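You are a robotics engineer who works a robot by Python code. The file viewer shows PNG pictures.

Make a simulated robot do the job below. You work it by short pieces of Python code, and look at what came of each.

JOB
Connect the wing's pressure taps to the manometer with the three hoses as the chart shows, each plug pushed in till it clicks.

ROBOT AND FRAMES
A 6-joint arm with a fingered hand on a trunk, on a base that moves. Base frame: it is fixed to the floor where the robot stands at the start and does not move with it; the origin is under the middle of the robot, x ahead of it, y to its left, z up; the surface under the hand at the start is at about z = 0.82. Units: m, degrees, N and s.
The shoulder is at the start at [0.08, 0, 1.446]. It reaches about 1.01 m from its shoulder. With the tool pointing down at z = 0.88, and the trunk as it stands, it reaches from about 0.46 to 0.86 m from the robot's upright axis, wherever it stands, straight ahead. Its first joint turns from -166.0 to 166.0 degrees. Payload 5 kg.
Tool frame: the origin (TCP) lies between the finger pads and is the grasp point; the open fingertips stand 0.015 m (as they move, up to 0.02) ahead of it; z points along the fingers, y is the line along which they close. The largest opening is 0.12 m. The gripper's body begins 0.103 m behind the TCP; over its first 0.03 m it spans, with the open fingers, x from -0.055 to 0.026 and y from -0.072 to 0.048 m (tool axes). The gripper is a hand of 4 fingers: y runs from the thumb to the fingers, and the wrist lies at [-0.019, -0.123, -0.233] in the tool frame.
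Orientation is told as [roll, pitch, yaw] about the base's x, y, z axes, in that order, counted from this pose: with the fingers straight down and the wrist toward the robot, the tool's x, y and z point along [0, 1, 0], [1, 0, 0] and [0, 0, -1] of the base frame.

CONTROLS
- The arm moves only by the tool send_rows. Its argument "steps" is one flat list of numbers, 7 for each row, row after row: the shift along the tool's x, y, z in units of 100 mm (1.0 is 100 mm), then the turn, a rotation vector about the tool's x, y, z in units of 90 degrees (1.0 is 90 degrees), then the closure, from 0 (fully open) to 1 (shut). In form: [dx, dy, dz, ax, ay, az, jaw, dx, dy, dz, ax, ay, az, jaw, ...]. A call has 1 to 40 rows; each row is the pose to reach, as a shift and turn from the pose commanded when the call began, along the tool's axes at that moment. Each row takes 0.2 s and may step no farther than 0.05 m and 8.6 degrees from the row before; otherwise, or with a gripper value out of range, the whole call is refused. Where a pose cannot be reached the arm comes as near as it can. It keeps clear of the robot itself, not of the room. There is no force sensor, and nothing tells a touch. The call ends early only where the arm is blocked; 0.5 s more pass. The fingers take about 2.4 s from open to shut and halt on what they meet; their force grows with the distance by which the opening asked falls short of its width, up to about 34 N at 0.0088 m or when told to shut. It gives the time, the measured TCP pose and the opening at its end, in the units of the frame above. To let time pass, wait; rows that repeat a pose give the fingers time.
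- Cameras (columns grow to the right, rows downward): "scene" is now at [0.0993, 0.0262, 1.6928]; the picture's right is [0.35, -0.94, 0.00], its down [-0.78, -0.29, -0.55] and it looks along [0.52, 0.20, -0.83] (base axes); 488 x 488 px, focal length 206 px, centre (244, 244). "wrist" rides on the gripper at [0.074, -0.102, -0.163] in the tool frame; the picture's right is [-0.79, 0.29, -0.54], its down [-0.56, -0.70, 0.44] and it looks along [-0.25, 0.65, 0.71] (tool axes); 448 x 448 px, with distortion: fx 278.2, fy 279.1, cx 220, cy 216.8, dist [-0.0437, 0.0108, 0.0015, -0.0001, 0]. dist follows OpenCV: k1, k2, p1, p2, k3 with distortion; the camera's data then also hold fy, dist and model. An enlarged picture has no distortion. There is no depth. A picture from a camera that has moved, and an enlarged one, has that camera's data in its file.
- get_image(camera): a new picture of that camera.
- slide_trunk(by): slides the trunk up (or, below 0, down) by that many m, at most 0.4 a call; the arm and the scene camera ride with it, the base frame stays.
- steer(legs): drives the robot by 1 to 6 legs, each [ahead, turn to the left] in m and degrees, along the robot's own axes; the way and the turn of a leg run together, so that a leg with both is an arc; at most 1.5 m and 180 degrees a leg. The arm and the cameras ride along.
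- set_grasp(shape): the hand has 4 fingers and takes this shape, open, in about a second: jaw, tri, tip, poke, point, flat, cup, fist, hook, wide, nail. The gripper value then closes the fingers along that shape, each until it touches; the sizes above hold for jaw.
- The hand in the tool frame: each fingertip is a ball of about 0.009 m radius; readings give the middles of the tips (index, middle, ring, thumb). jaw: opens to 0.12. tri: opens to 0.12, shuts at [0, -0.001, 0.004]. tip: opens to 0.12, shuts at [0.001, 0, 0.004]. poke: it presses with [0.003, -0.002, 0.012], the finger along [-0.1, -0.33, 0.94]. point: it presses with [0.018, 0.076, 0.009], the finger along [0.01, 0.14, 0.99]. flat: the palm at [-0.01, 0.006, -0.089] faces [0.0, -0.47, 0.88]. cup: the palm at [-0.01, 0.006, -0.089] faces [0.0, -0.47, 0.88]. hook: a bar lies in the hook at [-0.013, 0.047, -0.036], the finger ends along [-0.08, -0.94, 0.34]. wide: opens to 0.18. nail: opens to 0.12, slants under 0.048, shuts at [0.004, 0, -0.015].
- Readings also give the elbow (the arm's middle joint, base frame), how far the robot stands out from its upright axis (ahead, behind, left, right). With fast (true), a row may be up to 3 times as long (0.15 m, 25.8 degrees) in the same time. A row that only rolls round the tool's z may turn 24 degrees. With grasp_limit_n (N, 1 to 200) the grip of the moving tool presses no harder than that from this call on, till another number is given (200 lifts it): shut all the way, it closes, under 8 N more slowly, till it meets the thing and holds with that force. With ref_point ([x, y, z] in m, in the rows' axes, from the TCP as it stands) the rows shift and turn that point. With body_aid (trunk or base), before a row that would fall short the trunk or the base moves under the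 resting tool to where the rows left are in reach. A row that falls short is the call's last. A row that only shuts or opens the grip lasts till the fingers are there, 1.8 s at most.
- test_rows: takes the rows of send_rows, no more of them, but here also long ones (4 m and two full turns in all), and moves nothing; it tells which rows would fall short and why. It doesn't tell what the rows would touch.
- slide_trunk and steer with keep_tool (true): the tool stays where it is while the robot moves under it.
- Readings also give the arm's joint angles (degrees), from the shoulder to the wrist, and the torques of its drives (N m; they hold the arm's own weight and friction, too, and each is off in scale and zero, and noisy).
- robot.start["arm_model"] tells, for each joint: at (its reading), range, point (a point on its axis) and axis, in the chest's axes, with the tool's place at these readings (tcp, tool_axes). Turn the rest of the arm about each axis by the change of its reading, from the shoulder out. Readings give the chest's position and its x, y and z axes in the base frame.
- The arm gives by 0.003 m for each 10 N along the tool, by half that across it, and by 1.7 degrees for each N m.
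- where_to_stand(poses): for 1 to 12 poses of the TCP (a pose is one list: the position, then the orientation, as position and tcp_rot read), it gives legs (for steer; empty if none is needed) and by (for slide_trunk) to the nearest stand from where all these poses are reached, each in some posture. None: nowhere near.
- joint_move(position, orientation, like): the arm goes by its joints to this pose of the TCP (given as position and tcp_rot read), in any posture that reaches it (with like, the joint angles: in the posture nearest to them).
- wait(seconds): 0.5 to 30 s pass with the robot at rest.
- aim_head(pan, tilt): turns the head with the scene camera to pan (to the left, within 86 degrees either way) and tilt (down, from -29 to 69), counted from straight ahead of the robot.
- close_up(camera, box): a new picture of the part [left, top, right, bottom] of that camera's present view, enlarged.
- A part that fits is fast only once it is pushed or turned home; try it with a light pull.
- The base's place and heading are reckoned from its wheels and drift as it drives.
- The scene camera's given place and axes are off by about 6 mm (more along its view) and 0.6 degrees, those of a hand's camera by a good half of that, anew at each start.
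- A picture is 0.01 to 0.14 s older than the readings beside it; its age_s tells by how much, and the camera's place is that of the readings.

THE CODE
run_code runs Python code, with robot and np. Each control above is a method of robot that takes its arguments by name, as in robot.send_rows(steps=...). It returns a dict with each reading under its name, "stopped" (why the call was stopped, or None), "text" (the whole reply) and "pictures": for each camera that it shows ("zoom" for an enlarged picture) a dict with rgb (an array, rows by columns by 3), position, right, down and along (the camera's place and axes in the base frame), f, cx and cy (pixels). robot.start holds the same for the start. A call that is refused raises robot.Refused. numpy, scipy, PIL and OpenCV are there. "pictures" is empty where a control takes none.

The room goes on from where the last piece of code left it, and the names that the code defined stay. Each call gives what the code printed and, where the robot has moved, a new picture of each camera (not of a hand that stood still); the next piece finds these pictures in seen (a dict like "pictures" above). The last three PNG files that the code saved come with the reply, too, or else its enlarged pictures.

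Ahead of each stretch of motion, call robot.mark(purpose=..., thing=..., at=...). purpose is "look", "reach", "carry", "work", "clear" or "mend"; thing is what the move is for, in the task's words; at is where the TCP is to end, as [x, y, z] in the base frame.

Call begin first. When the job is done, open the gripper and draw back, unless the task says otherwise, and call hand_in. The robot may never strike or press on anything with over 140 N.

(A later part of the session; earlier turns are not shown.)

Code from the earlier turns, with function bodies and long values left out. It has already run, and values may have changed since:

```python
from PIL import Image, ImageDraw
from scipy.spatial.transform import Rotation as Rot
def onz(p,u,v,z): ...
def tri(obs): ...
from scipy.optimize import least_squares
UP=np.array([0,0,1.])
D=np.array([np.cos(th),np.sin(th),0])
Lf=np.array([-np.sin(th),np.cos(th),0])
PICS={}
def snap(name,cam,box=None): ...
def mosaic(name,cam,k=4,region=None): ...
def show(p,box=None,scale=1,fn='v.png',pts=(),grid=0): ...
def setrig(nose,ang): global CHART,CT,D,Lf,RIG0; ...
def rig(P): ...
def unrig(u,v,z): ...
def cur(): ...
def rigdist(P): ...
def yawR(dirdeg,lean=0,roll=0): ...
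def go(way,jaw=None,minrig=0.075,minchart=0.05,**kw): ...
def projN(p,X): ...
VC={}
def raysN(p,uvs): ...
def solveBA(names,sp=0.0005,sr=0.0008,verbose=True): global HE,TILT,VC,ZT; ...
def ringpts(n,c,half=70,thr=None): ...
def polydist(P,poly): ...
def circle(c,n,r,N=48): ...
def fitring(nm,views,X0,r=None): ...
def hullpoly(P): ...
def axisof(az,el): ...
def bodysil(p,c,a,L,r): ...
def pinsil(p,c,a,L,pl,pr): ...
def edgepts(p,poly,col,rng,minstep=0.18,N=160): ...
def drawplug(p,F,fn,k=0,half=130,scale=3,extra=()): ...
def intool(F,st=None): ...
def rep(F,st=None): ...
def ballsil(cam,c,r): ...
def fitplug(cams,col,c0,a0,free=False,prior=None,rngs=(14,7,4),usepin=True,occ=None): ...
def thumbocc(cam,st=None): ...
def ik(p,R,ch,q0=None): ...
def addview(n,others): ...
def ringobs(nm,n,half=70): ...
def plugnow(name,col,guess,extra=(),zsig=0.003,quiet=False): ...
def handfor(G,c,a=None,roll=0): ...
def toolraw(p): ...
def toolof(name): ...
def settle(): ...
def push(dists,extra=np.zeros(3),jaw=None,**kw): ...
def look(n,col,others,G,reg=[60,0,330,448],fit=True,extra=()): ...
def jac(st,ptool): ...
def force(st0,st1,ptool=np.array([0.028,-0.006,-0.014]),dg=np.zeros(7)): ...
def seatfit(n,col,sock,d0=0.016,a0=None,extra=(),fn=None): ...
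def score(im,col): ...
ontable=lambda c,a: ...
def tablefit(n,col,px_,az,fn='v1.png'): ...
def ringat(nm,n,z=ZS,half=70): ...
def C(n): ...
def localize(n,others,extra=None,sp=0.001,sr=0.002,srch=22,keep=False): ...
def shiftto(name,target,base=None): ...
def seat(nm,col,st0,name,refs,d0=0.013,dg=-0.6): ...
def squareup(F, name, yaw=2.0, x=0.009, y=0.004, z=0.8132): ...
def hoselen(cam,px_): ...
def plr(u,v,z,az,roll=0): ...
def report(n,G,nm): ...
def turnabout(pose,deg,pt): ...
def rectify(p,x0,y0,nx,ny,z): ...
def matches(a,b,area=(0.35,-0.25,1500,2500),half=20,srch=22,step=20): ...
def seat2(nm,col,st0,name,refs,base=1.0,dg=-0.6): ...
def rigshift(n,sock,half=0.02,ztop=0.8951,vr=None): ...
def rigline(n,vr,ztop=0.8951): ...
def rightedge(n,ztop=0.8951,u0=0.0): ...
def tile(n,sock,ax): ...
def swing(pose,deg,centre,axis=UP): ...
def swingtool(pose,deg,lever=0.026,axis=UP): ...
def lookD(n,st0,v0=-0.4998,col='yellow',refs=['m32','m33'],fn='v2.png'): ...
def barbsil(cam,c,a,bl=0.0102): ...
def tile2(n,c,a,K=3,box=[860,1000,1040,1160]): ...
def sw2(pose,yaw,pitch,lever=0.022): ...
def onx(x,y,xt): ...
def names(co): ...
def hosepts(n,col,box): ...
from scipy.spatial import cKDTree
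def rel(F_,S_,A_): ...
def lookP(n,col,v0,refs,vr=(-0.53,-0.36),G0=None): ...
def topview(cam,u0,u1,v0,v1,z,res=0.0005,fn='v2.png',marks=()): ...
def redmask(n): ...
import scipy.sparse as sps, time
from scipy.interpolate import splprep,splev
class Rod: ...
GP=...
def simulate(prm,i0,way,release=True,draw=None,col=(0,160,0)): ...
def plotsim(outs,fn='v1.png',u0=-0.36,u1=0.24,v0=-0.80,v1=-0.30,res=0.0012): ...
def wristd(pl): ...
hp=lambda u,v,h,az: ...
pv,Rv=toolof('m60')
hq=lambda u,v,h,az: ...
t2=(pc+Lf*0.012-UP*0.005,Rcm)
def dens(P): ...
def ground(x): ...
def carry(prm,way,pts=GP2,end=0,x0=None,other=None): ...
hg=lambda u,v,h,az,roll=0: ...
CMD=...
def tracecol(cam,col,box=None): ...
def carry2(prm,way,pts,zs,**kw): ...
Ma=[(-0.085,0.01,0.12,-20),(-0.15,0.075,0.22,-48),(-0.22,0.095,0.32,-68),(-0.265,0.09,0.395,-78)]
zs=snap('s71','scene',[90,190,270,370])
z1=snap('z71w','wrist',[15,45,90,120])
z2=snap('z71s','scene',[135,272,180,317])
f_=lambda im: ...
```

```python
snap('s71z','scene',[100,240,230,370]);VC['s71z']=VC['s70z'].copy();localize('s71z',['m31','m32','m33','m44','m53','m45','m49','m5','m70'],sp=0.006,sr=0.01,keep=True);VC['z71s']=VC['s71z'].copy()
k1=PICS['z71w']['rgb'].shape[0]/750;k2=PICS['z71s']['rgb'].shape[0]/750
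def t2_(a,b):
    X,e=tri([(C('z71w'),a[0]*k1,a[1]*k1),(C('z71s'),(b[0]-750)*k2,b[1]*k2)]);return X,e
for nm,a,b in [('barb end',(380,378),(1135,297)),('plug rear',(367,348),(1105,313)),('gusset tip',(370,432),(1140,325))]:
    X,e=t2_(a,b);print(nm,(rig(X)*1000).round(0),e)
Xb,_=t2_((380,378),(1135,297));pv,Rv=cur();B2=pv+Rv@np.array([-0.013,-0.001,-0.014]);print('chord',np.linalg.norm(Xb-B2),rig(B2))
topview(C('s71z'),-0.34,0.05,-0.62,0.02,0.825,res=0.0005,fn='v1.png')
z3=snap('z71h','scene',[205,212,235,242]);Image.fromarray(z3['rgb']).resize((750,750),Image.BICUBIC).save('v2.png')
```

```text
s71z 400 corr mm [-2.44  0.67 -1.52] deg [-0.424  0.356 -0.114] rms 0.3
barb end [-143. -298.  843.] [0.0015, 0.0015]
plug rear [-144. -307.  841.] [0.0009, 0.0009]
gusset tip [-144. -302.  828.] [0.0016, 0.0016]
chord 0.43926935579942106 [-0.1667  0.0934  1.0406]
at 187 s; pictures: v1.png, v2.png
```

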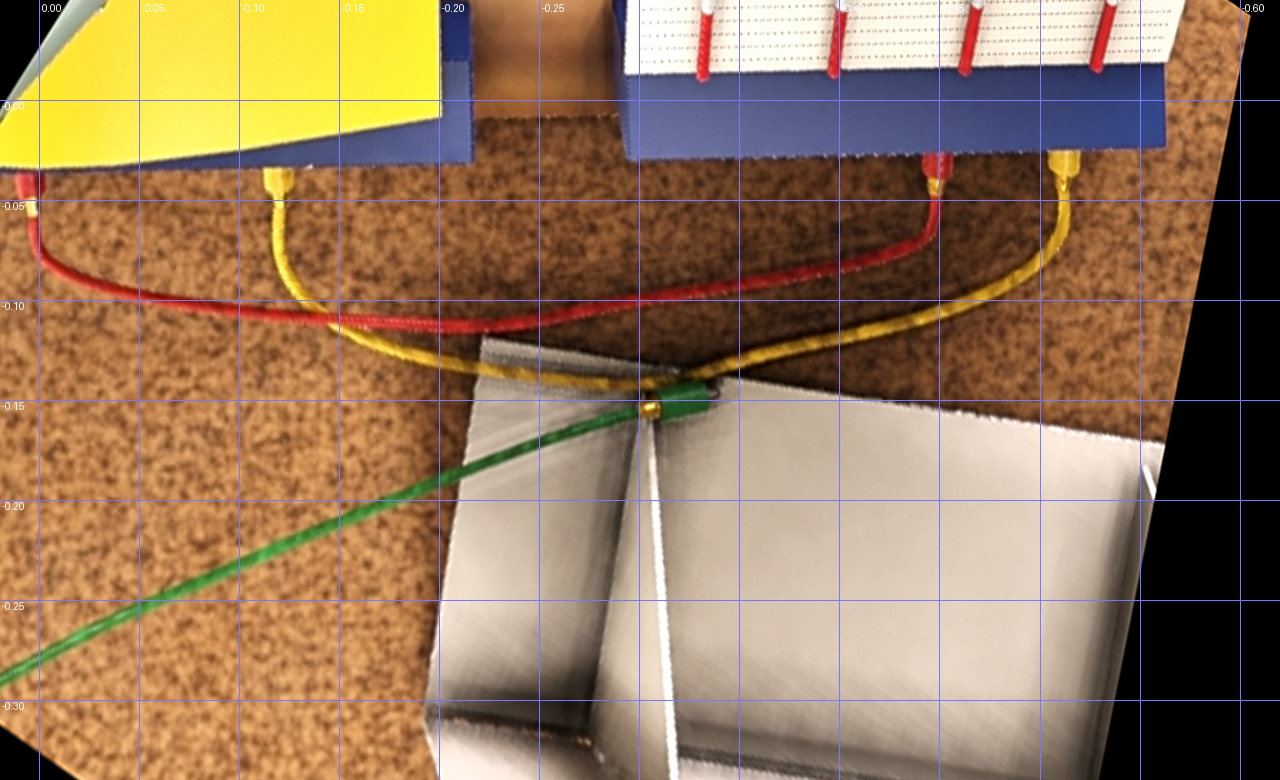

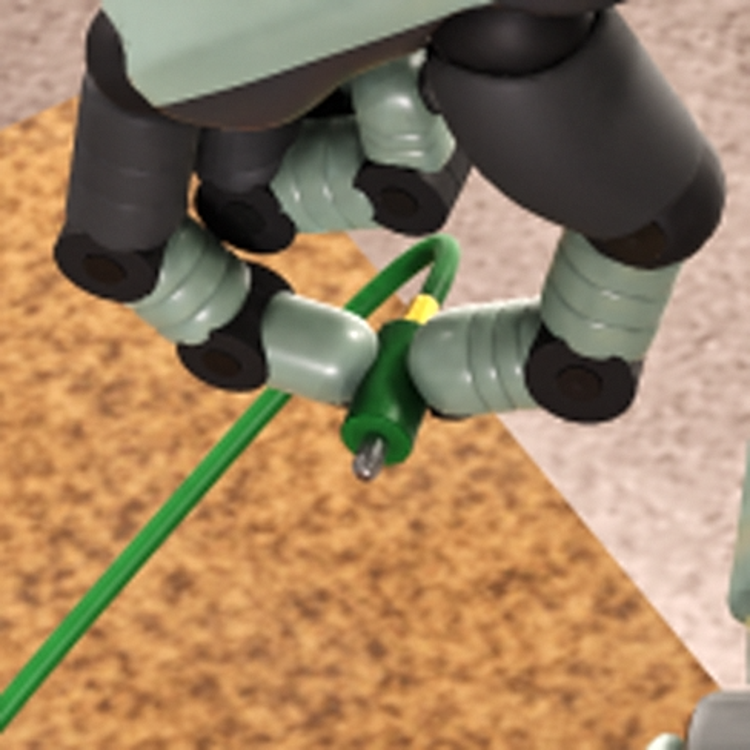

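```python
Hk=rig(Xb)
def swingpose(dirv,L,az):
    d_=np.array(dirv,float);d_/=np.linalg.norm(d_);B=Hk+d_*L;R_=yawR(7.2+az);return unrig(*B)-R_@np.array([-0.013,-0.001,-0.014]),R_
Ws=[swingpose((0.08,0.80,0.59),0.437,-56),swingpose((0.17,0.66,0.73),0.446,-68)]
print([rig(w_[0]).round(3) for w_ in Ws])
robot.mark(purpose='mend',thing='free green plug: ease it off the edge of the chart stand',at=[float(x) for x in Ws[-1][0]])
go(Ws,start=CMD,ref=CMD,v=0.022,w=5)
zs=snap('s72','scene',[90,190,270,370]);Image.fromarray(zs['rgb']).resize((900,900),Image.BICUBIC).save('v2.png')
z2=snap('z72s','scene',[135,267,185,317]);Image.fromarray(f_(z2['rgb'])).resize((750,750),Image.BICUBIC).save('v1.png')
```

```text
[array([-0.102,  0.041,  1.087]), array([-0.063, -0.016,  1.155])]
{'err': np.float64(0.0), 'arm_rig': np.float64(0.236), 'arm_chart': np.float64(0.4), 'cam_chart': np.float64(0.349), 'cam_rig': np.float64(0.27), 'hand_chart': np.float64(0.19)} q end [   6.   32.    0.  104.   31. -109.  -37.] elbow 48.0 104.0 J5 109.0 J6 75.0
t 189.0 stopped None pos [0.6612 0.561  1.1551] rot [-0.2, -0.1, -150.8] err mm [-1.7  0.5  0.5] deg [ 0.13  0.18 -0.  ] gap 0.0046 chest z 1.4966
  q [5.6, 31.9, 0.0, 104.0, 31.1, -108.9, -36.8] tau [-0.42, 24.9, 0.22, 6.74, 0.9, 0.75, -0.06] tips [0.0067, 0.0103, -0.0133] [0.0056, -0.0153, -0.017] {"joints allow a turn about the tool's z of": [100.0, -20.0]}
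at 189 s; pictures: scene, wrist, v2.png, v1.png
```

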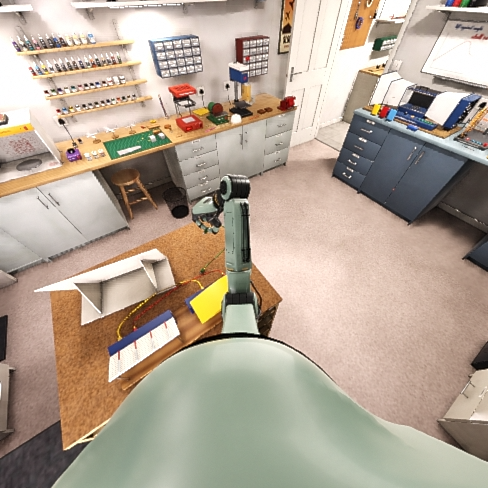

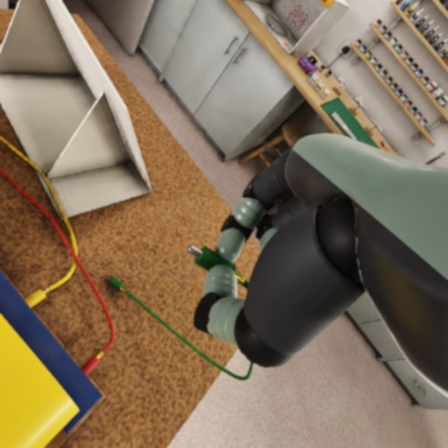

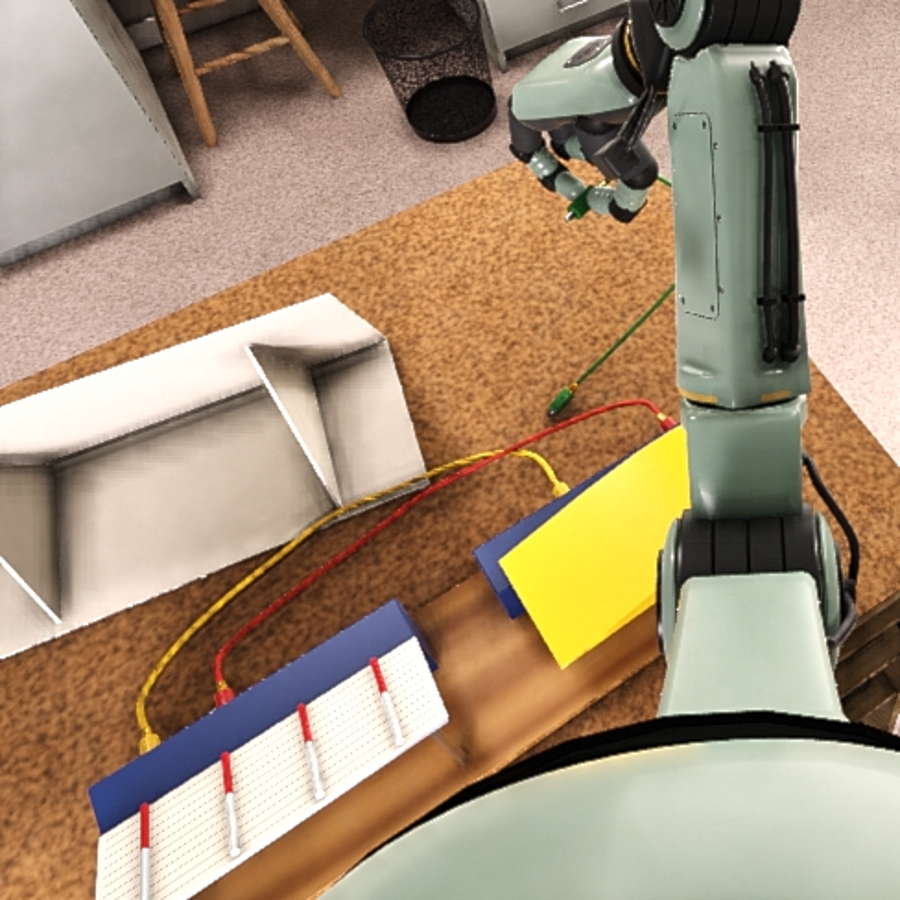

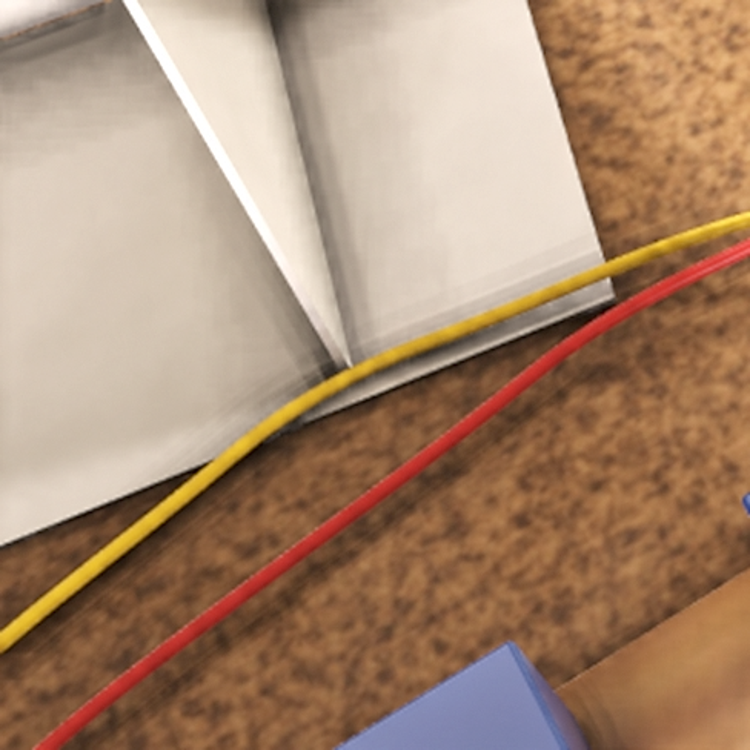

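```python
snap('s72z','scene',[150,210,280,340]);VC['s72z']=VC['s71z'].copy();localize('s72z',['m45','m49','m5','m70','m46','m4'],sp=0.006,sr=0.01,keep=True)
settle();mosaic('m72','wrist',4,[0,150,330,448]);localize('m72',['m45','m49','m5','m70','m46','m4'],sp=0.002,sr=0.004)
Fa=fitplug([C('m72'),C('s72z')],'green',onz(C('m72'),462,1135,0.831),axisof(np.radians(-65),np.radians(-15)),usepin=False)
print('G1',(rig(Fa['c'])*1000).round(1),np.degrees([np.arctan2(Fa['a']@Lf,Fa['a']@D),np.arcsin(Fa['a'][2])]).round(1),Fa['n'],Fa['med'])
show(PICS['m72'],[0,600,1320,1792],0.75,'v1.png',grid=100)
topview(C('s72z'),-0.34,0.05,-0.3,0.2,0.825,res=0.0005,fn='v2.png')
```

```text
s72z 400 corr mm [-2.73  1.04 -0.76] deg [-0.448  0.327 -0.107] rms 0.19
m72 400 corr mm [ 0.73 -0.    0.11] deg [0.043 0.022 0.011] rms 0.64
G1 [-125.4  -72.6  827.5] [-79.6 -14.8] [(110, 0), (75, 0)] 0.5195139501949912
at 189 s; pictures: v1.png, v2.png
```

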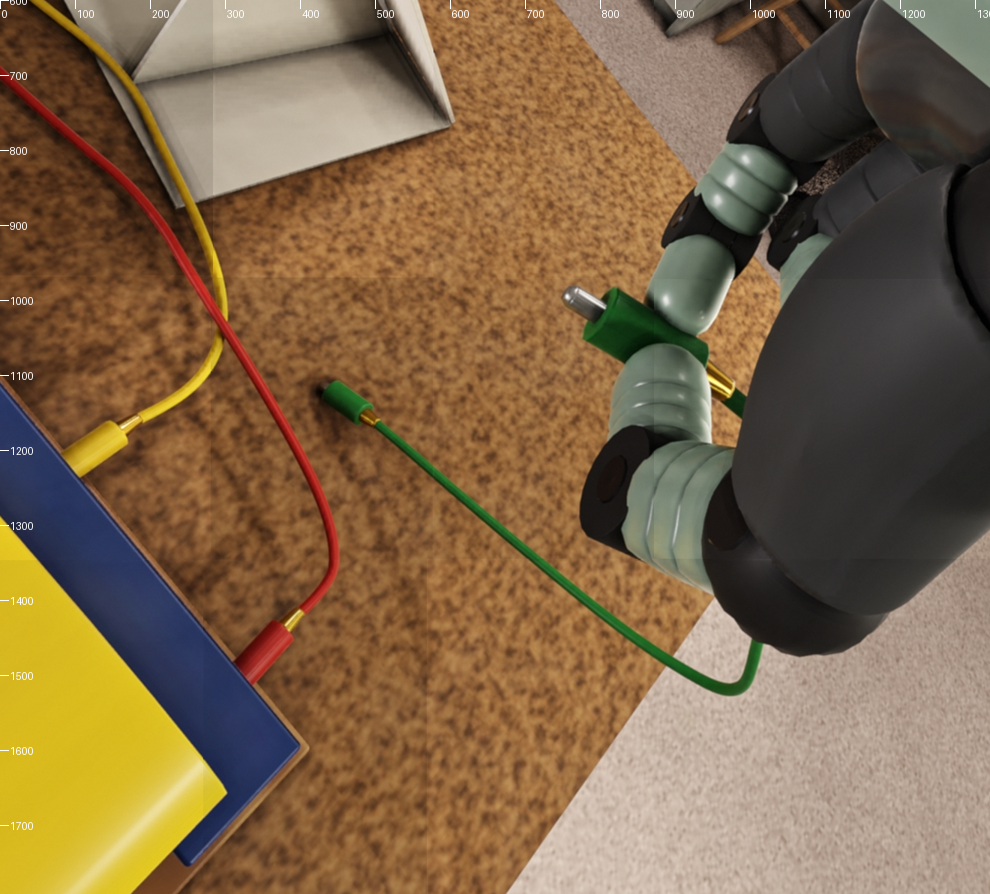

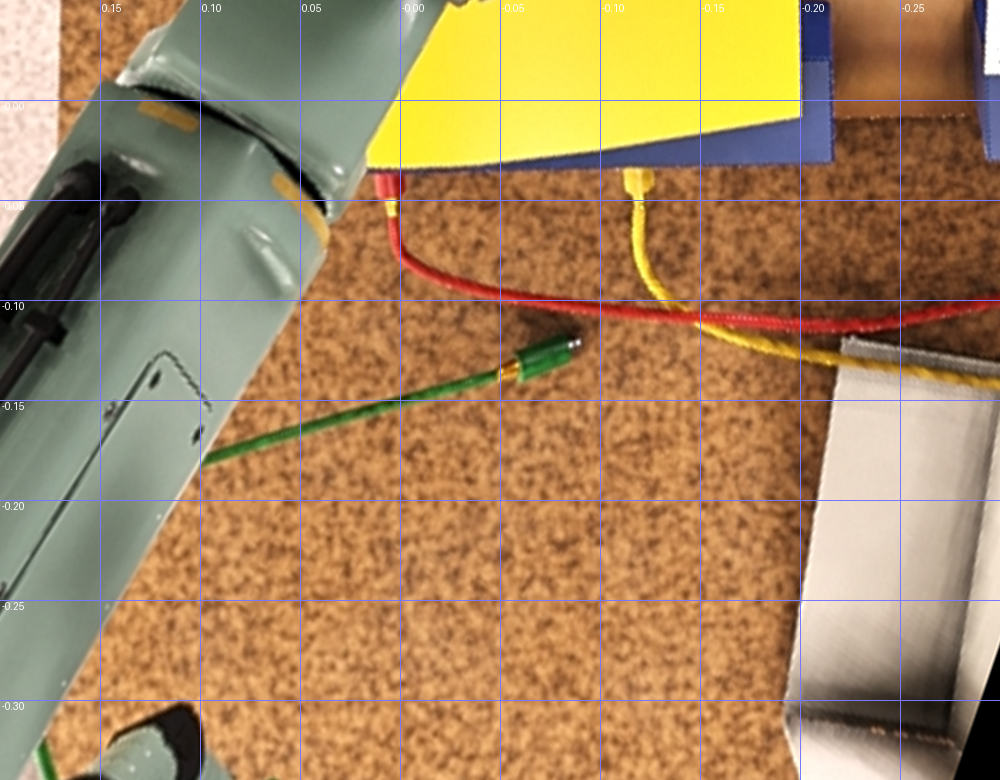

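```python
pv,Rv=toolof('m72');Gh=(np.array([0.0105,-0.0018,-0.014]),axisof(np.radians(0),np.radians(-3)))
cg=rig(pv+Rv@Gh[0])-[0,0,0.821];ag=np.array([(Rv@Gh[1])@D,(Rv@Gh[1])@Lf,(Rv@Gh[1])[2]]);print(cg,ag)
obs_px=np.array([(505,1165),(650,1285),(800,1410),(900,1490),(970,1520),(1000,1500),(1012,1460)])
def init3(prm,P3):
    rd=Rod([(0,0),(0.2,0),(0.4,0),(0.565,0)],*prm);P3=np.array(P3);tck,_=splprep(P3.T,s=0,k=3);P=np.array(splev(np.linspace(0,1,600),tck)).T;S=np.r_[0,np.cumsum(np.linalg.norm(np.diff(P,axis=0),axis=1))]
    t=np.linspace(0,S[-1],48);rd.x=np.array([np.interp(t,S,P[:,i]) for i in range(3)]).T;return rd
g1=rig(Fa['c'])-[0,0,0.818];a1=np.array([0.17,-0.95,-0.25])
P3=[cg+ag*0.012,cg-ag*0.03,cg-ag*0.11-[0,0,0.04],(-0.14,0.14,0.2),(-0.14,0.07,0.08),g1-a1*0.05,g1+a1*0.012]
ims=[]
I=Image.fromarray(PICS['m72']['rgb']).crop((200,1000,1400,1792));d=ImageDraw.Draw(I)
for ell,colr in [(0.07,'red'),(0.085,'cyan'),(0.1,'blue'),(0.12,'magenta'),(0.15,'white')]:
  for mp in (0.3,):
    rd=init3((ell,0.6,mp),P3);fx={0:cg+ag*rd.h,1:cg,2:cg-ag*rd.h}
    for i in range(30): rd.step({**fx,46:g1},its=20)
    q=projN(C('m72'),np.array([unrig(u,v,0.821+h) for u,v,h in rd.x]))[0];d.line([tuple(x_) for x_ in q-[200,1000]],fill=colr)
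    a_=rd.plug(1)
    for i in range(30): rd.step(fx,its=20)
    print(ell,mp,'pinned',a_,'vmax',rd.x[:,1].max().round(3),'free',rd.plug(1))
I.save('v1.png')
```

```text
[-0.0594 -0.0233  0.3479] [ 0.3782 -0.9244  0.0497]
0.07 0.3 pinned [-125, -73, 9, -80, 8] vmax 0.095 free [-126, -73, 6, -81, 2]
0.085 0.3 pinned [-125, -73, 9, -81, 8] vmax 0.101 free [-126, -73, 6, -84, 3]
0.1 0.3 pinned [-125, -73, 9, -88, 9] vmax 0.104 free [-128, -73, 6, -99, 4]
0.12 0.3 pinned [-125, -73, 9, -95, 3] vmax 0.111 free [-125, -73, 6, -94, 1]
0.15 0.3 pinned [-125, -73, 9, -88, -9] vmax 0.117 free [-125, -73, 7, -88, -6]
at 189 s; pictures: v1.png
```

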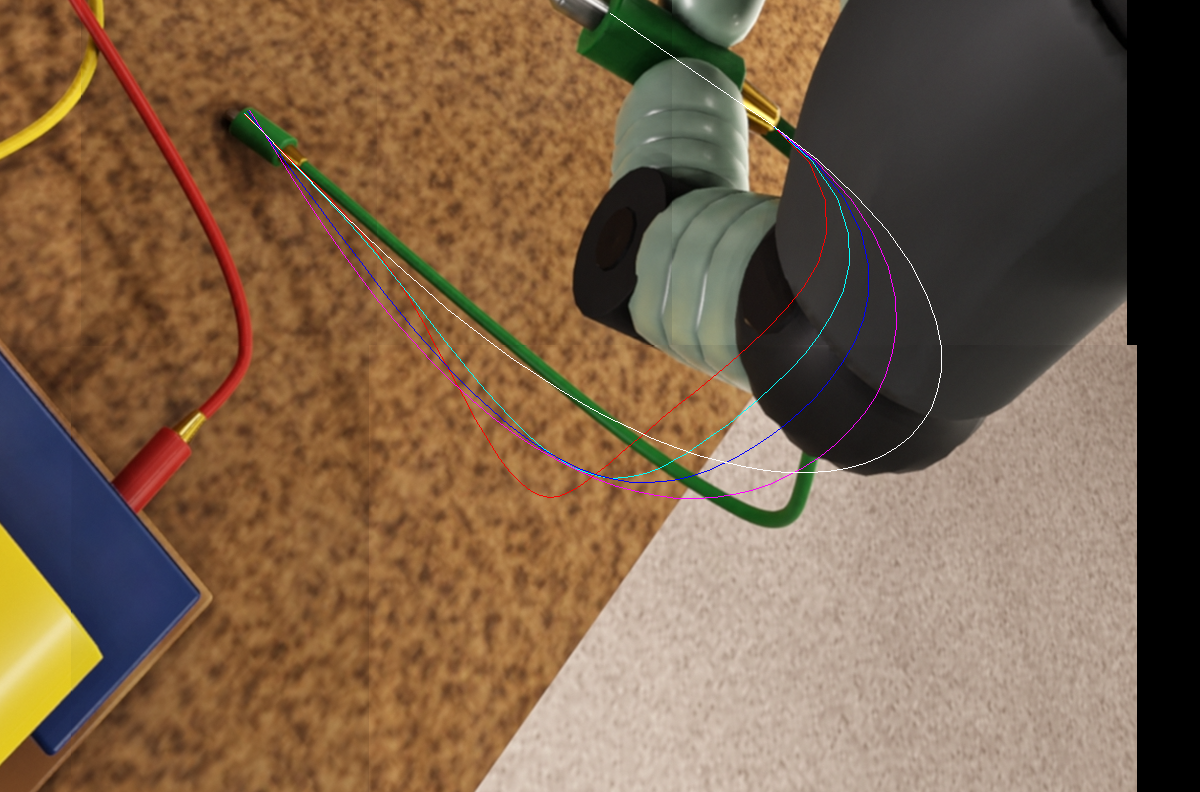

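```python
def hat(v):
    H=np.zeros(v.shape[:-1]+(3,3));H[...,0,1]=-v[...,2];H[...,0,2]=v[...,1];H[...,1,0]=v[...,2];H[...,1,2]=-v[...,0];H[...,2,0]=-v[...,1];H[...,2,1]=v[...,0];return H
NL=24;HL=0.495/NL
tck,_=splprep(np.array(GP[1:-1]).T,s=1.5e-6,k=3);Pd=np.array(splev(np.linspace(0,1,800),tck)).T;Sd=np.r_[0,np.cumsum(np.linalg.norm(np.diff(Pd,axis=0),axis=1))]
Pn=np.array([np.interp(np.linspace(0,Sd[-1],NL+1),Sd,Pd[:,i]) for i in range(2)]).T;an=np.unwrap(np.r_[0,np.arctan2(*np.diff(Pn,axis=0).T[::-1]),np.pi]);TURN=np.diff(an)
print(Sd[-1].round(3),np.degrees(TURN).round(0))
class Chain:
    def __init__(s,ell=0.1,mu=0.5,mp=0.3,beta=0.4,gj=0.8):
        s.M=M=NL+1;s.th0=np.zeros((M,3));s.th0[:,2]=beta*TURN;s.th=np.zeros((M,3));s.th[:,2]=TURN;s.k=np.array([gj,1,1])*ell**3/HL;s.mu=mu
        s.li=np.r_[np.arange(NL),NL,NL,NL];s.off=np.r_[np.full(NL,HL/2),0.0105,0.036,0.044];s.r=np.r_[np.full(NL,0.0026),0.0068,0.0068,0.0015];s.w=np.r_[np.full(NL,HL),mp/2,mp/2,0]
        s.mask=(s.li[:,None]>=np.arange(M)[None,:]).astype(float);s.n=np.zeros(len(s.w));s.len=np.r_[np.full(NL,HL),0.036];s.mx=np.maximum.outer(np.arange(M),np.arange(M))
    def base(s,c,Rb): s.c=np.array(c,float);s.Rb=Rb   # Rb x axis points out along the hose
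    def fk(s):
        E=Rot.from_rotvec(s.th).as_matrix();Rs=np.empty((s.M,3,3));Rr=s.Rb
        for i in range(s.M): Rr=Rr@E[i];Rs[i]=Rr
        P=s.c+s.Rb[:,0]*0.023+np.r_[np.zeros((1,3)),np.cumsum(Rs[:,:,0]*s.len[:,None],0)];s.Rs,s.P=Rs,P;s.X=P[s.li]+Rs[s.li,:,0]*s.off[:,None];return s.X
    def step(s,c=None,Rb=None,its=12,ground=None,pins=(),mu=None):
        X0=s.fk().copy();R0_=s.Rs[s.li].copy();M=s.M;mu=s.mu if mu is None else mu
        first=c is not None
        if first: s.base(c,Rb)
        for it in range(its):
            X=s.fk();dd=(X[:,None,:]-s.P[None,:M,:]);Jx=(-hat(dd)*s.mask[:,:,None,None]).transpose(0,2,1,3).reshape(len(X),3,3*M)
            Rm=s.Rs@Rot.from_rotvec(-s.th/2).as_matrix();g=np.einsum('iab,ib->ia',Rm,s.k*(s.th-s.th0)).ravel();H=np.zeros((M,3,M,3));H[np.arange(M),:,np.arange(M),:]=np.einsum('iab,b,icb->iac',Rm,s.k,Rm);H=H.reshape(3*M,3*M)
            f=np.zeros_like(X);f[:,2]-=s.w;Kx=np.zeros_like(X);gz=ground(X) if ground else 0;pen=s.r+gz-X[:,2];kc=250.
            if first and it==0:
                Kx[:]=3.0;Kx[:,2]+=kc*(s.n>0);f=f*0-Kx*(X-X0);g=g*0;Jf=None
            else:
                n=kc*np.maximum(pen,0);f[:,2]+=n;Kx[:,2]=kc*(pen>-0.0002);s.n=0.6*s.n+0.4*np.minimum(n,3*s.w+0.15)
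                w_=Rot.from_matrix(s.Rs[s.li]@R0_.transpose(0,2,1)).as_rotvec();dn=-s.r[:,None]*np.array([0,0,1.]);d=(X-X0+np.cross(w_,dn))[:,:2]
                Jf=(-hat(dd+dn[:,None,:])*s.mask[:,:,None,None]).transpose(0,2,1,3).reshape(len(X),3,3*M)[:,:2];kf=mu*s.n/np.sqrt((d**2).sum(1)+6e-5**2)
                g=g+np.einsum('jab,ja->b',Jf,kf[:,None]*d);Jf2=Jf.reshape(-1,3*M);H+=Jf2.T@(Jf2*np.repeat(kf,2)[:,None])
            for j,p_ in pins: f[j]-=400*(X[j]-p_);Kx[j]+=400
            J2=Jx.reshape(-1,3*M);g=g-J2.T@f.ravel();H+=J2.T@(J2*(Kx.ravel()+0.1)[:,None])
            ft=f.copy();ft[:,2]=np.clip(ft[:,2],-1,1);S_=np.einsum('jk,ja,jkb->kab',s.mask,ft,dd);G_=np.trace(S_,axis1=1,axis2=2)[:,None,None]*np.eye(3)-0.5*(S_+S_.transpose(0,2,1))
            if Jf is not None:
                Hg=G_[s.mx].transpose(0,2,1,3).reshape(3*M,3*M);ev,V=np.linalg.eigh(Hg);H+=(V*np.maximum(ev,0))@V.T
            dl=-np.linalg.solve(H,g);m=np.abs(J2@dl).max();dl*=min(1,0.006/m,0.1/np.abs(dl).max()) if Jf is not None else 1
            s.th=(Rot.from_rotvec(s.th)*Rot.from_rotvec(np.einsum('iba,ib->ia',s.Rs,dl.reshape(M,3)))).as_rotvec()
            if m<2e-5 and it>2: break
        s.fk()
    def plug(s):
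        a=s.Rs[-1][:,0];c=s.P[-2]+a*0.023;return np.round(np.r_[c*1000,np.degrees([np.arctan2(a[1],a[0]),np.arcsin(a[2])])]).astype(int).tolist()
    def curve(s): return np.vstack([s.c-s.Rb[:,0]*0.013,s.c,s.c+s.Rb[:,0]*0.012,s.P[:-1],s.P[-2]+s.Rs[-1][:,0]*0.012,s.P[-2]+s.Rs[-1][:,0]*0.024,s.P[-1]])
def Rbase(az,el=0,phi=0): return Rot.from_euler('ZYX',[az+180,el,phi],degrees=True).as_matrix()
azg=np.degrees(np.arctan2(ag[1],ag[0]))
def hang(prm,phi):
    ch=Chain(*prm);ch.base(cg,Rbase(azg,3,phi));ch.fk()
    for i in range(6): ch.step(its=25,pins=[(NL,g1-a1*0.0128)] if i>0 else (),mu=0.0)
    return ch
def curveerr(ch,name,px):
    Pq=ch.curve();tck,_=splprep(Pq.T,s=0);Pq=np.array(splev(np.linspace(0,1,500),tck)).T
    q=projN(C(name),RIG0+Pq[:,:1]*D+Pq[:,1:2]*Lf+UP*(0.821+Pq[:,2:]))[0];return cKDTree(q).query(px)[0]
t0=time.time();res_=[]
for ell in (0.08,0.1,0.125,0.15):
  for beta in (0.3,0.6,1.0):
    for phi in (-40,0,40):
        ch=hang((ell,0.5,0.3,beta),phi);e=curveerr(ch,'m72',obs_px);res_.append((np.sqrt((e**2).mean()).round(1),ell,beta,phi,ch.plug()))
for x_ in sorted(res_)[:12]: print(x_)
print(time.time()-t0)
```

```text
0.496 [ -8.   1.   2.   2.   2.   3.   3.   3.   6.  14.  19.  27.  39.  26.  20.  16.  11.   8.   4.   1.   0.  -1.  -2.  -3. -13.]
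(np.float64(16.0), 0.15, 1.0, 0, [-130, -71, 9, -105, -25])
(np.float64(27.2), 0.15, 1.0, 40, [-130, -71, 9, -104, -25])
(np.float64(27.5), 0.15, 1.0, -40, [-130, -71, 9, -105, -26])
(np.float64(30.0), 0.15, 0.3, -40, [-128, -73, 9, -92, -16])
(np.float64(36.1), 0.15, 0.3, 0, [-128, -73, 9, -90, -15])
(np.float64(38.9), 0.15, 0.6, -40, [-129, -72, 9, -95, -21])
(np.float64(39.0), 0.15, 0.3, 40, [-127, -73, 9, -88, -14])
(np.float64(41.6), 0.15, 0.6, 0, [-128, -72, 9, -93, -21])
(np.float64(44.4), 0.15, 0.6, 40, [-128, -72, 9, -91, -20])
(np.float64(46.2), 0.125, 1.0, 0, [-131, -72, 9, -106, -21])
(np.float64(47.0), 0.125, 0.3, -40, [-129, -73, 9, -97, -13])
(np.float64(51.2), 0.125, 1.0, -40, [-131, -72, 9, -106, -21])
12.390161275863647
at 189 s; pictures: none, as the robot has not moved
```

```python
camS=C('s72z');tv=lambda x_,y_:projN(camS,unrig(0.05-y_*0.0005,0.2-x_*0.0005,0.825))[0]
obs_s=np.array([tv(*q) for q in [(490,378),(400,403),(300,432),(210,458),(48,775),(40,745)]])
def resid(x,ret=False):
    ell,beta,phi,mp,gj=x;ch=hang((ell,0.5,mp,beta,gj),phi)
    e=np.r_[curveerr(ch,'m72',obs_px)/4,curveerr(ch,'s72z',obs_s)/1.5];a=ch.Rs[-1][:,0]
    r_=np.r_[e,(np.degrees(np.arctan2(a[1],a[0]))+79)/3,(np.degrees(np.arcsin(a[2]))+15)/3,(mp-0.3)/0.2,(gj-0.8)/0.3,phi/40]
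    return (ch,r_) if ret else r_
from scipy.optimize import minimize
t0=time.time();best=[]
for x0 in ([0.15,1.0,0,0.3,0.8],[0.14,0.5,-30,0.3,0.8]):
    s_=least_squares(resid,x0,diff_step=None,x_scale=[0.01,0.1,10,0.1,0.2],jac=lambda x:np.array([(resid(x+h_)-resid(x-h_))/(2*h_.sum()) for h_ in np.diag([0.003,0.03,3,0.03,0.05])]).T,max_nfev=7,bounds=([0.06,0,-90,0.05,0.2],[0.3,1.1,90,1,2]))
    ch,r_=resid(s_.x,True);print(s_.x.round(3),r_.round(1),ch.plug(),round(time.time()-t0));best.append((s_.cost,s_.x,ch))
ch=min(best,key=lambda b:b[0])[2]
I=Image.fromarray(PICS['m72']['rgb']).crop((200,1000,1400,1792));d=ImageDraw.Draw(I)
for b,cl in zip(best,('cyan','white')):
    Pq=b[2].curve();q=projN(C('m72'),RIG0+Pq[:,:1]*D+Pq[:,1:2]*Lf+UP*(0.821+Pq[:,2:]))[0];d.line([tuple(x_) for x_ in q-[200,1000]],fill=cl)
I.save('v1.png')
```

```text
[ 0.167  0.822 64.102  0.341  0.565] [ 0.3  0.4  0.6  4.6  3.6  1.7  0.9  0.7  0.5  0.6  1.3  0.2  0.6 -5.5 -3.4  0.2 -0.8  1.6] [-129, -72, 9, -95, -25] 18
[ 0.164  0.179 33.228  0.436  0.215] [ 0.3  2.6  1.2  3.1  4.   1.7 11.5  1.3  2.4  2.7  1.5  9.4 11.7 -2.8 -0.2  0.7 -1.9  0.8] [-127, -73, 9, -87, -16] 35
at 189 s; pictures: v1.png
```

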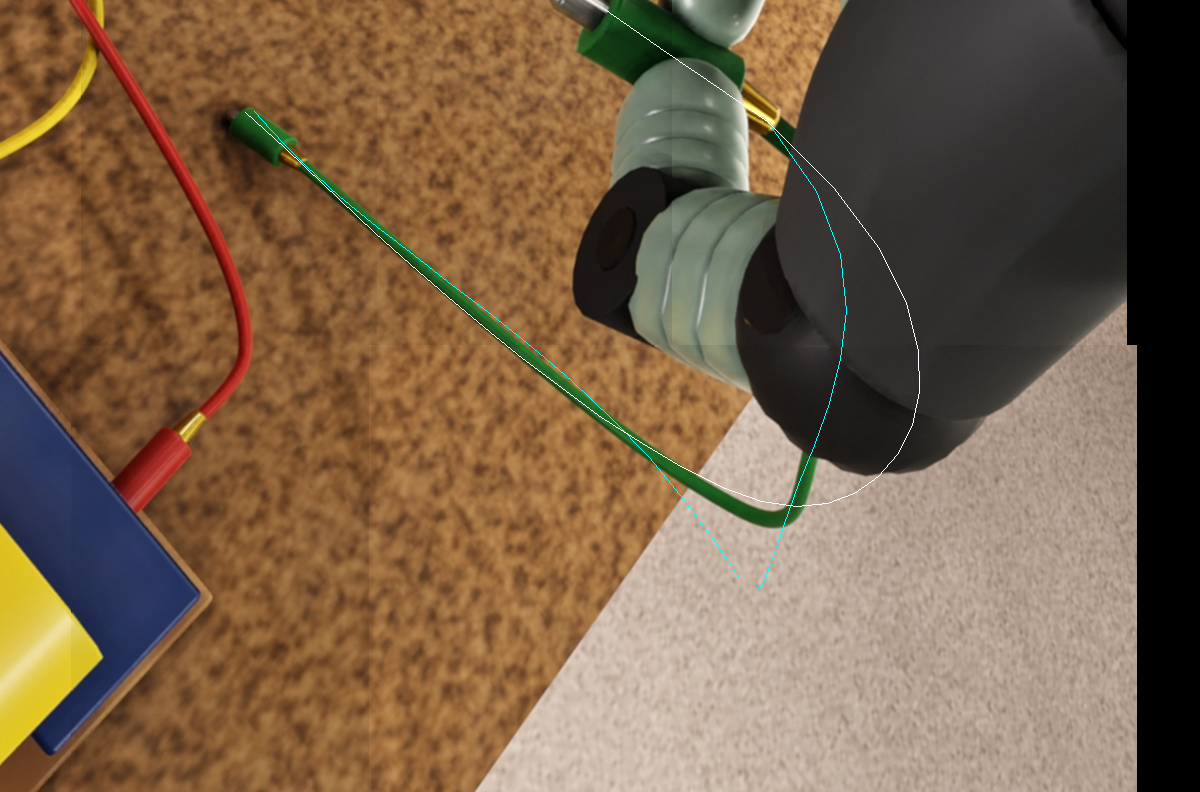

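```python
TURN0=TURN.copy();TURN[0]=-4*np.pi/180;TURN[-1]=-4*np.pi/180
def runchain(ch,start,way,phi=0,ground=None,stepl=0.006,its=8):
    curp=np.array(start,float);out=[ch.curve()]
    for w_ in way:
        w_=np.array(w_,float);n=int(max(np.linalg.norm(w_[:3]-curp[:3])/stepl,abs(w_[3]-curp[3])/3))+1
        for k in range(1,n+1):
            q=curp+(w_-curp)*k/n;ch.step(q[:3],Rbase(q[3],2,phi),its=its,ground=ground)
        curp=w_;out.append(ch.curve())
    for i in range(6): ch.step(its=10,ground=ground)
    out.append(ch.curve());return out
st_=(-0.053,-0.689,0.009,-80);Wc=[(-0.053,-0.689,0.105,-80),(-0.035,-0.60,0.155,-50),(-0.022,-0.48,0.175,-22),(-0.022,-0.35,0.175,-7),(-0.032,-0.20,0.145,-2),(-0.048,-0.08,0.10,-2),(-0.055,-0.057,0.073,-2)]
t0=time.time();outs=[]
for prm in [(0.15,0.5,0.3,1.0),(0.15,1.0,0.3,1.0),(0.15,0.5,0.7,1.0),(0.15,1.0,0.7,1.0),(0.13,0.8,0.5,1.0),(0.15,0.8,0.5,0.7)]:
    ch=Chain(*prm);ch.base(st_[:3],Rbase(-86,0));ch.fk()
    for i in range(3): ch.step(its=15)
    out=runchain(ch,st_,Wc);outs.append(out);print(prm,ch.plug(),'umin',out[-1][:,0].min().round(3),round(time.time()-t0))
plotsim(outs,u0=-0.40,u1=0.1,v0=-0.78,v1=0.05,res=0.0018)
```

```text
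(0.15, 0.5, 0.3, 1.0) [-100, -420, 6, -69, 1] umin -0.25 2
(0.15, 1.0, 0.3, 1.0) [-100, -475, 6, -80, 1] umin -0.216 5
(0.15, 0.5, 0.7, 1.0) [-107, -475, 5, -81, 1] umin -0.219 7
(0.15, 1.0, 0.7, 1.0) [-102, -513, 5, -87, 1] umin -0.182 9
(0.13, 0.8, 0.5, 1.0) [-99, -512, 6, -87, 1] umin -0.181 12
(0.15, 0.8, 0.5, 0.7) [-108, -506, 6, -83, 1] umin -0.19 14
at 189 s; pictures: v1.png
```

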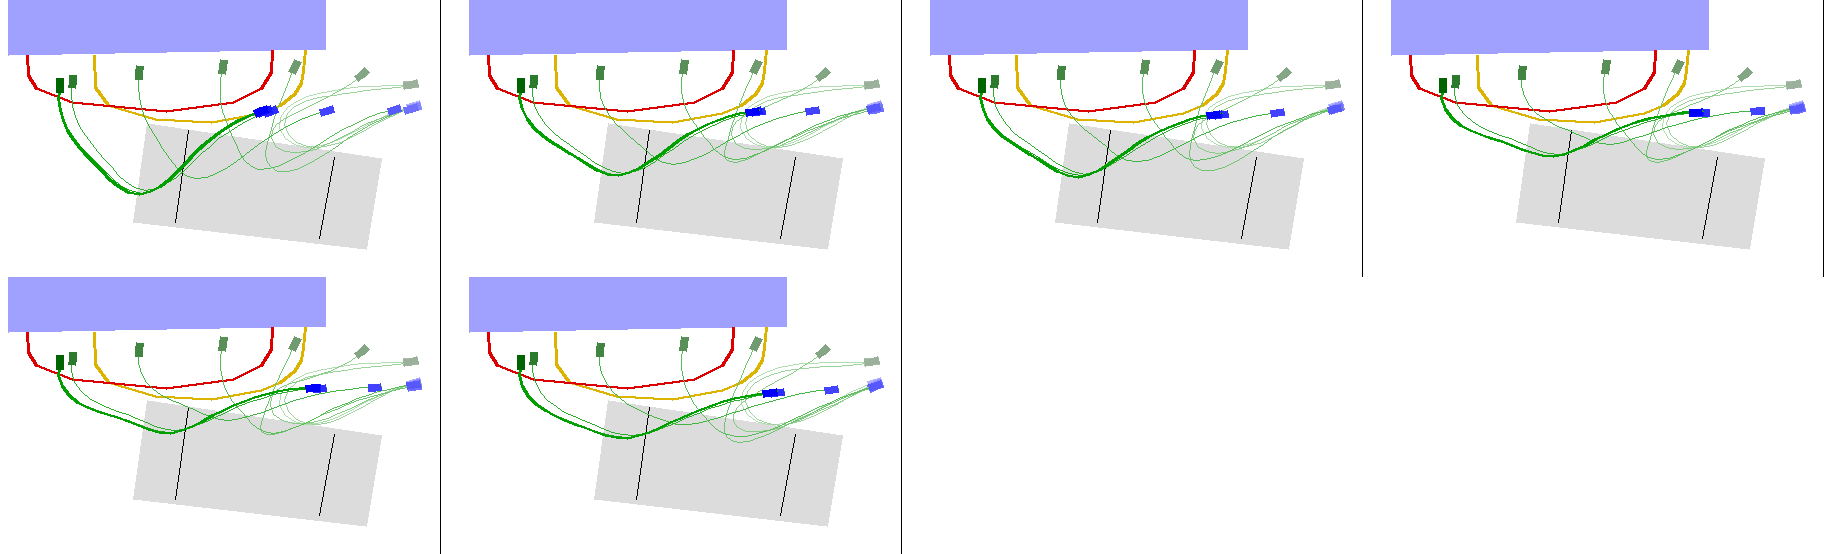

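```python
import copy
PR2=[((0.15,1.0,0.5,1.0),0),((0.15,0.7,0.4,1.0),20),((0.14,0.8,0.5,0.8),0),((0.165,0.8,0.5,0.85),45)]
CH0=[]
for prm,phi in PR2:
    ch=hang(prm,phi)
    for i in range(8): ch.step(its=12)
    CH0.append(ch);print(prm,ch.plug(),curveerr(ch,'m72',obs_px).round(0))
def groundR(X):
    # red/yellow hoses carry only the first third of the green hose (it comes from above there)
    g=ground(X);g[7:]=0;return g
now_=(*cg,azg)
END=[(-0.055,-0.06,0.075,-2),(-0.03,-0.06,0.043,0),(-0.013,-0.06,0.041,0)]
cands={'direct':[(-0.07,-0.03,0.2,-35)],
 'out':[(-0.24,-0.02,0.40,-68),(-0.22,0.0,0.25,-55),(-0.12,-0.02,0.13,-25)],
 'outleft':[(-0.25,-0.04,0.42,-75),(-0.20,0.05,0.22,-65),(-0.10,0.0,0.11,-35)],
 'outright':[(-0.27,-0.09,0.42,-80),(-0.22,-0.05,0.24,-70),(-0.10,-0.05,0.11,-35)]}
outs=[];t0=time.time()
for nm,W_ in cands.items():
    for (prm,phi),c0_ in zip(PR2,CH0):
        ch=copy.deepcopy(c0_);out=runchain(ch,now_,W_+END,phi,ground=groundR);outs.append(out);print(nm,prm,'after 1st',(out[1][-2,:2]*1000).round(0),'end',ch.plug(),round(time.time()-t0))
plotsim(outs,u0=-0.40,u1=0.1,v0=-0.45,v1=0.25,res=0.0018)
```

```text
(0.15, 1.0, 0.5, 1.0) [-129, -75, 13, -92, -35] [13. 23. 25. 11. 21. 25. 25.]
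(0.15, 0.7, 0.4, 1.0) [-129, -75, 13, -89, -36] [15. 34. 40. 20. 20.  9. 10.]
(0.14, 0.8, 0.5, 0.8) [-129, -73, 10, -92, -24] [ 4. 11. 31. 47. 39. 18. 21.]
(0.165, 0.8, 0.5, 0.85) [-128, -74, 13, -84, -33] [16. 38. 39. 19. 19. 19. 21.]
direct (0.15, 1.0, 0.5, 1.0) after 1st [-135.  -71.] end [-131, -69, 6, -52, 0] 1
direct (0.15, 0.7, 0.4, 1.0) after 1st [-135.  -72.] end [-125, -84, 6, -31, 1] 2
direct (0.14, 0.8, 0.5, 0.8) after 1st [-131.  -71.] end [-124, -68, 6, -67, 1] 3
direct (0.165, 0.8, 0.5, 0.85) after 1st [-134.  -73.] end [-125, -86, 6, -12, 1] 5
out (0.15, 1.0, 0.5, 1.0) after 1st [-140.  -80.] end [-143, -69, 6, -27, 0] 7
out (0.15, 0.7, 0.4, 1.0) after 1st [-165.  -60.] end [-148, -97, 6, -41, 1] 9
out (0.14, 0.8, 0.5, 0.8) after 1st [-139.  -80.] end [-138, -69, 6, -30, 1] 11
out (0.165, 0.8, 0.5, 0.85) after 1st [-149.  -72.] end [-135, -89, 6, -18, 0] 13
outleft (0.15, 1.0, 0.5, 1.0) after 1st [-151.  -73.] end [-153, -57, 6, -44, 0] 15
outleft (0.15, 0.7, 0.4, 1.0) after 1st [-181.  -51.] end [-183, -84, 6, -65, 1] 18
outleft (0.14, 0.8, 0.5, 0.8) after 1st [-140.  -82.] end [-135, -67, 6, -42, 1] 20
outleft (0.165, 0.8, 0.5, 0.85) after 1st [-163.  -64.] end [-157, -82, 6, -37, 1] 22
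outright (0.15, 1.0, 0.5, 1.0) after 1st [-148.  -82.] end [-152, -69, 6, -29, 0] 25
outright (0.15, 0.7, 0.4, 1.0) after 1st [-178.  -70.] end [-180, -94, 6, -61, 1] 27
outright (0.14, 0.8, 0.5, 0.8) after 1st [-141.  -85.] end [-140, -70, 6, -27, 1] 29
outright (0.165, 0.8, 0.5, 0.85) after 1st [-157.  -76.] end [-151, -88, 6, -32, 1] 32
at 189 s; pictures: v1.png
```

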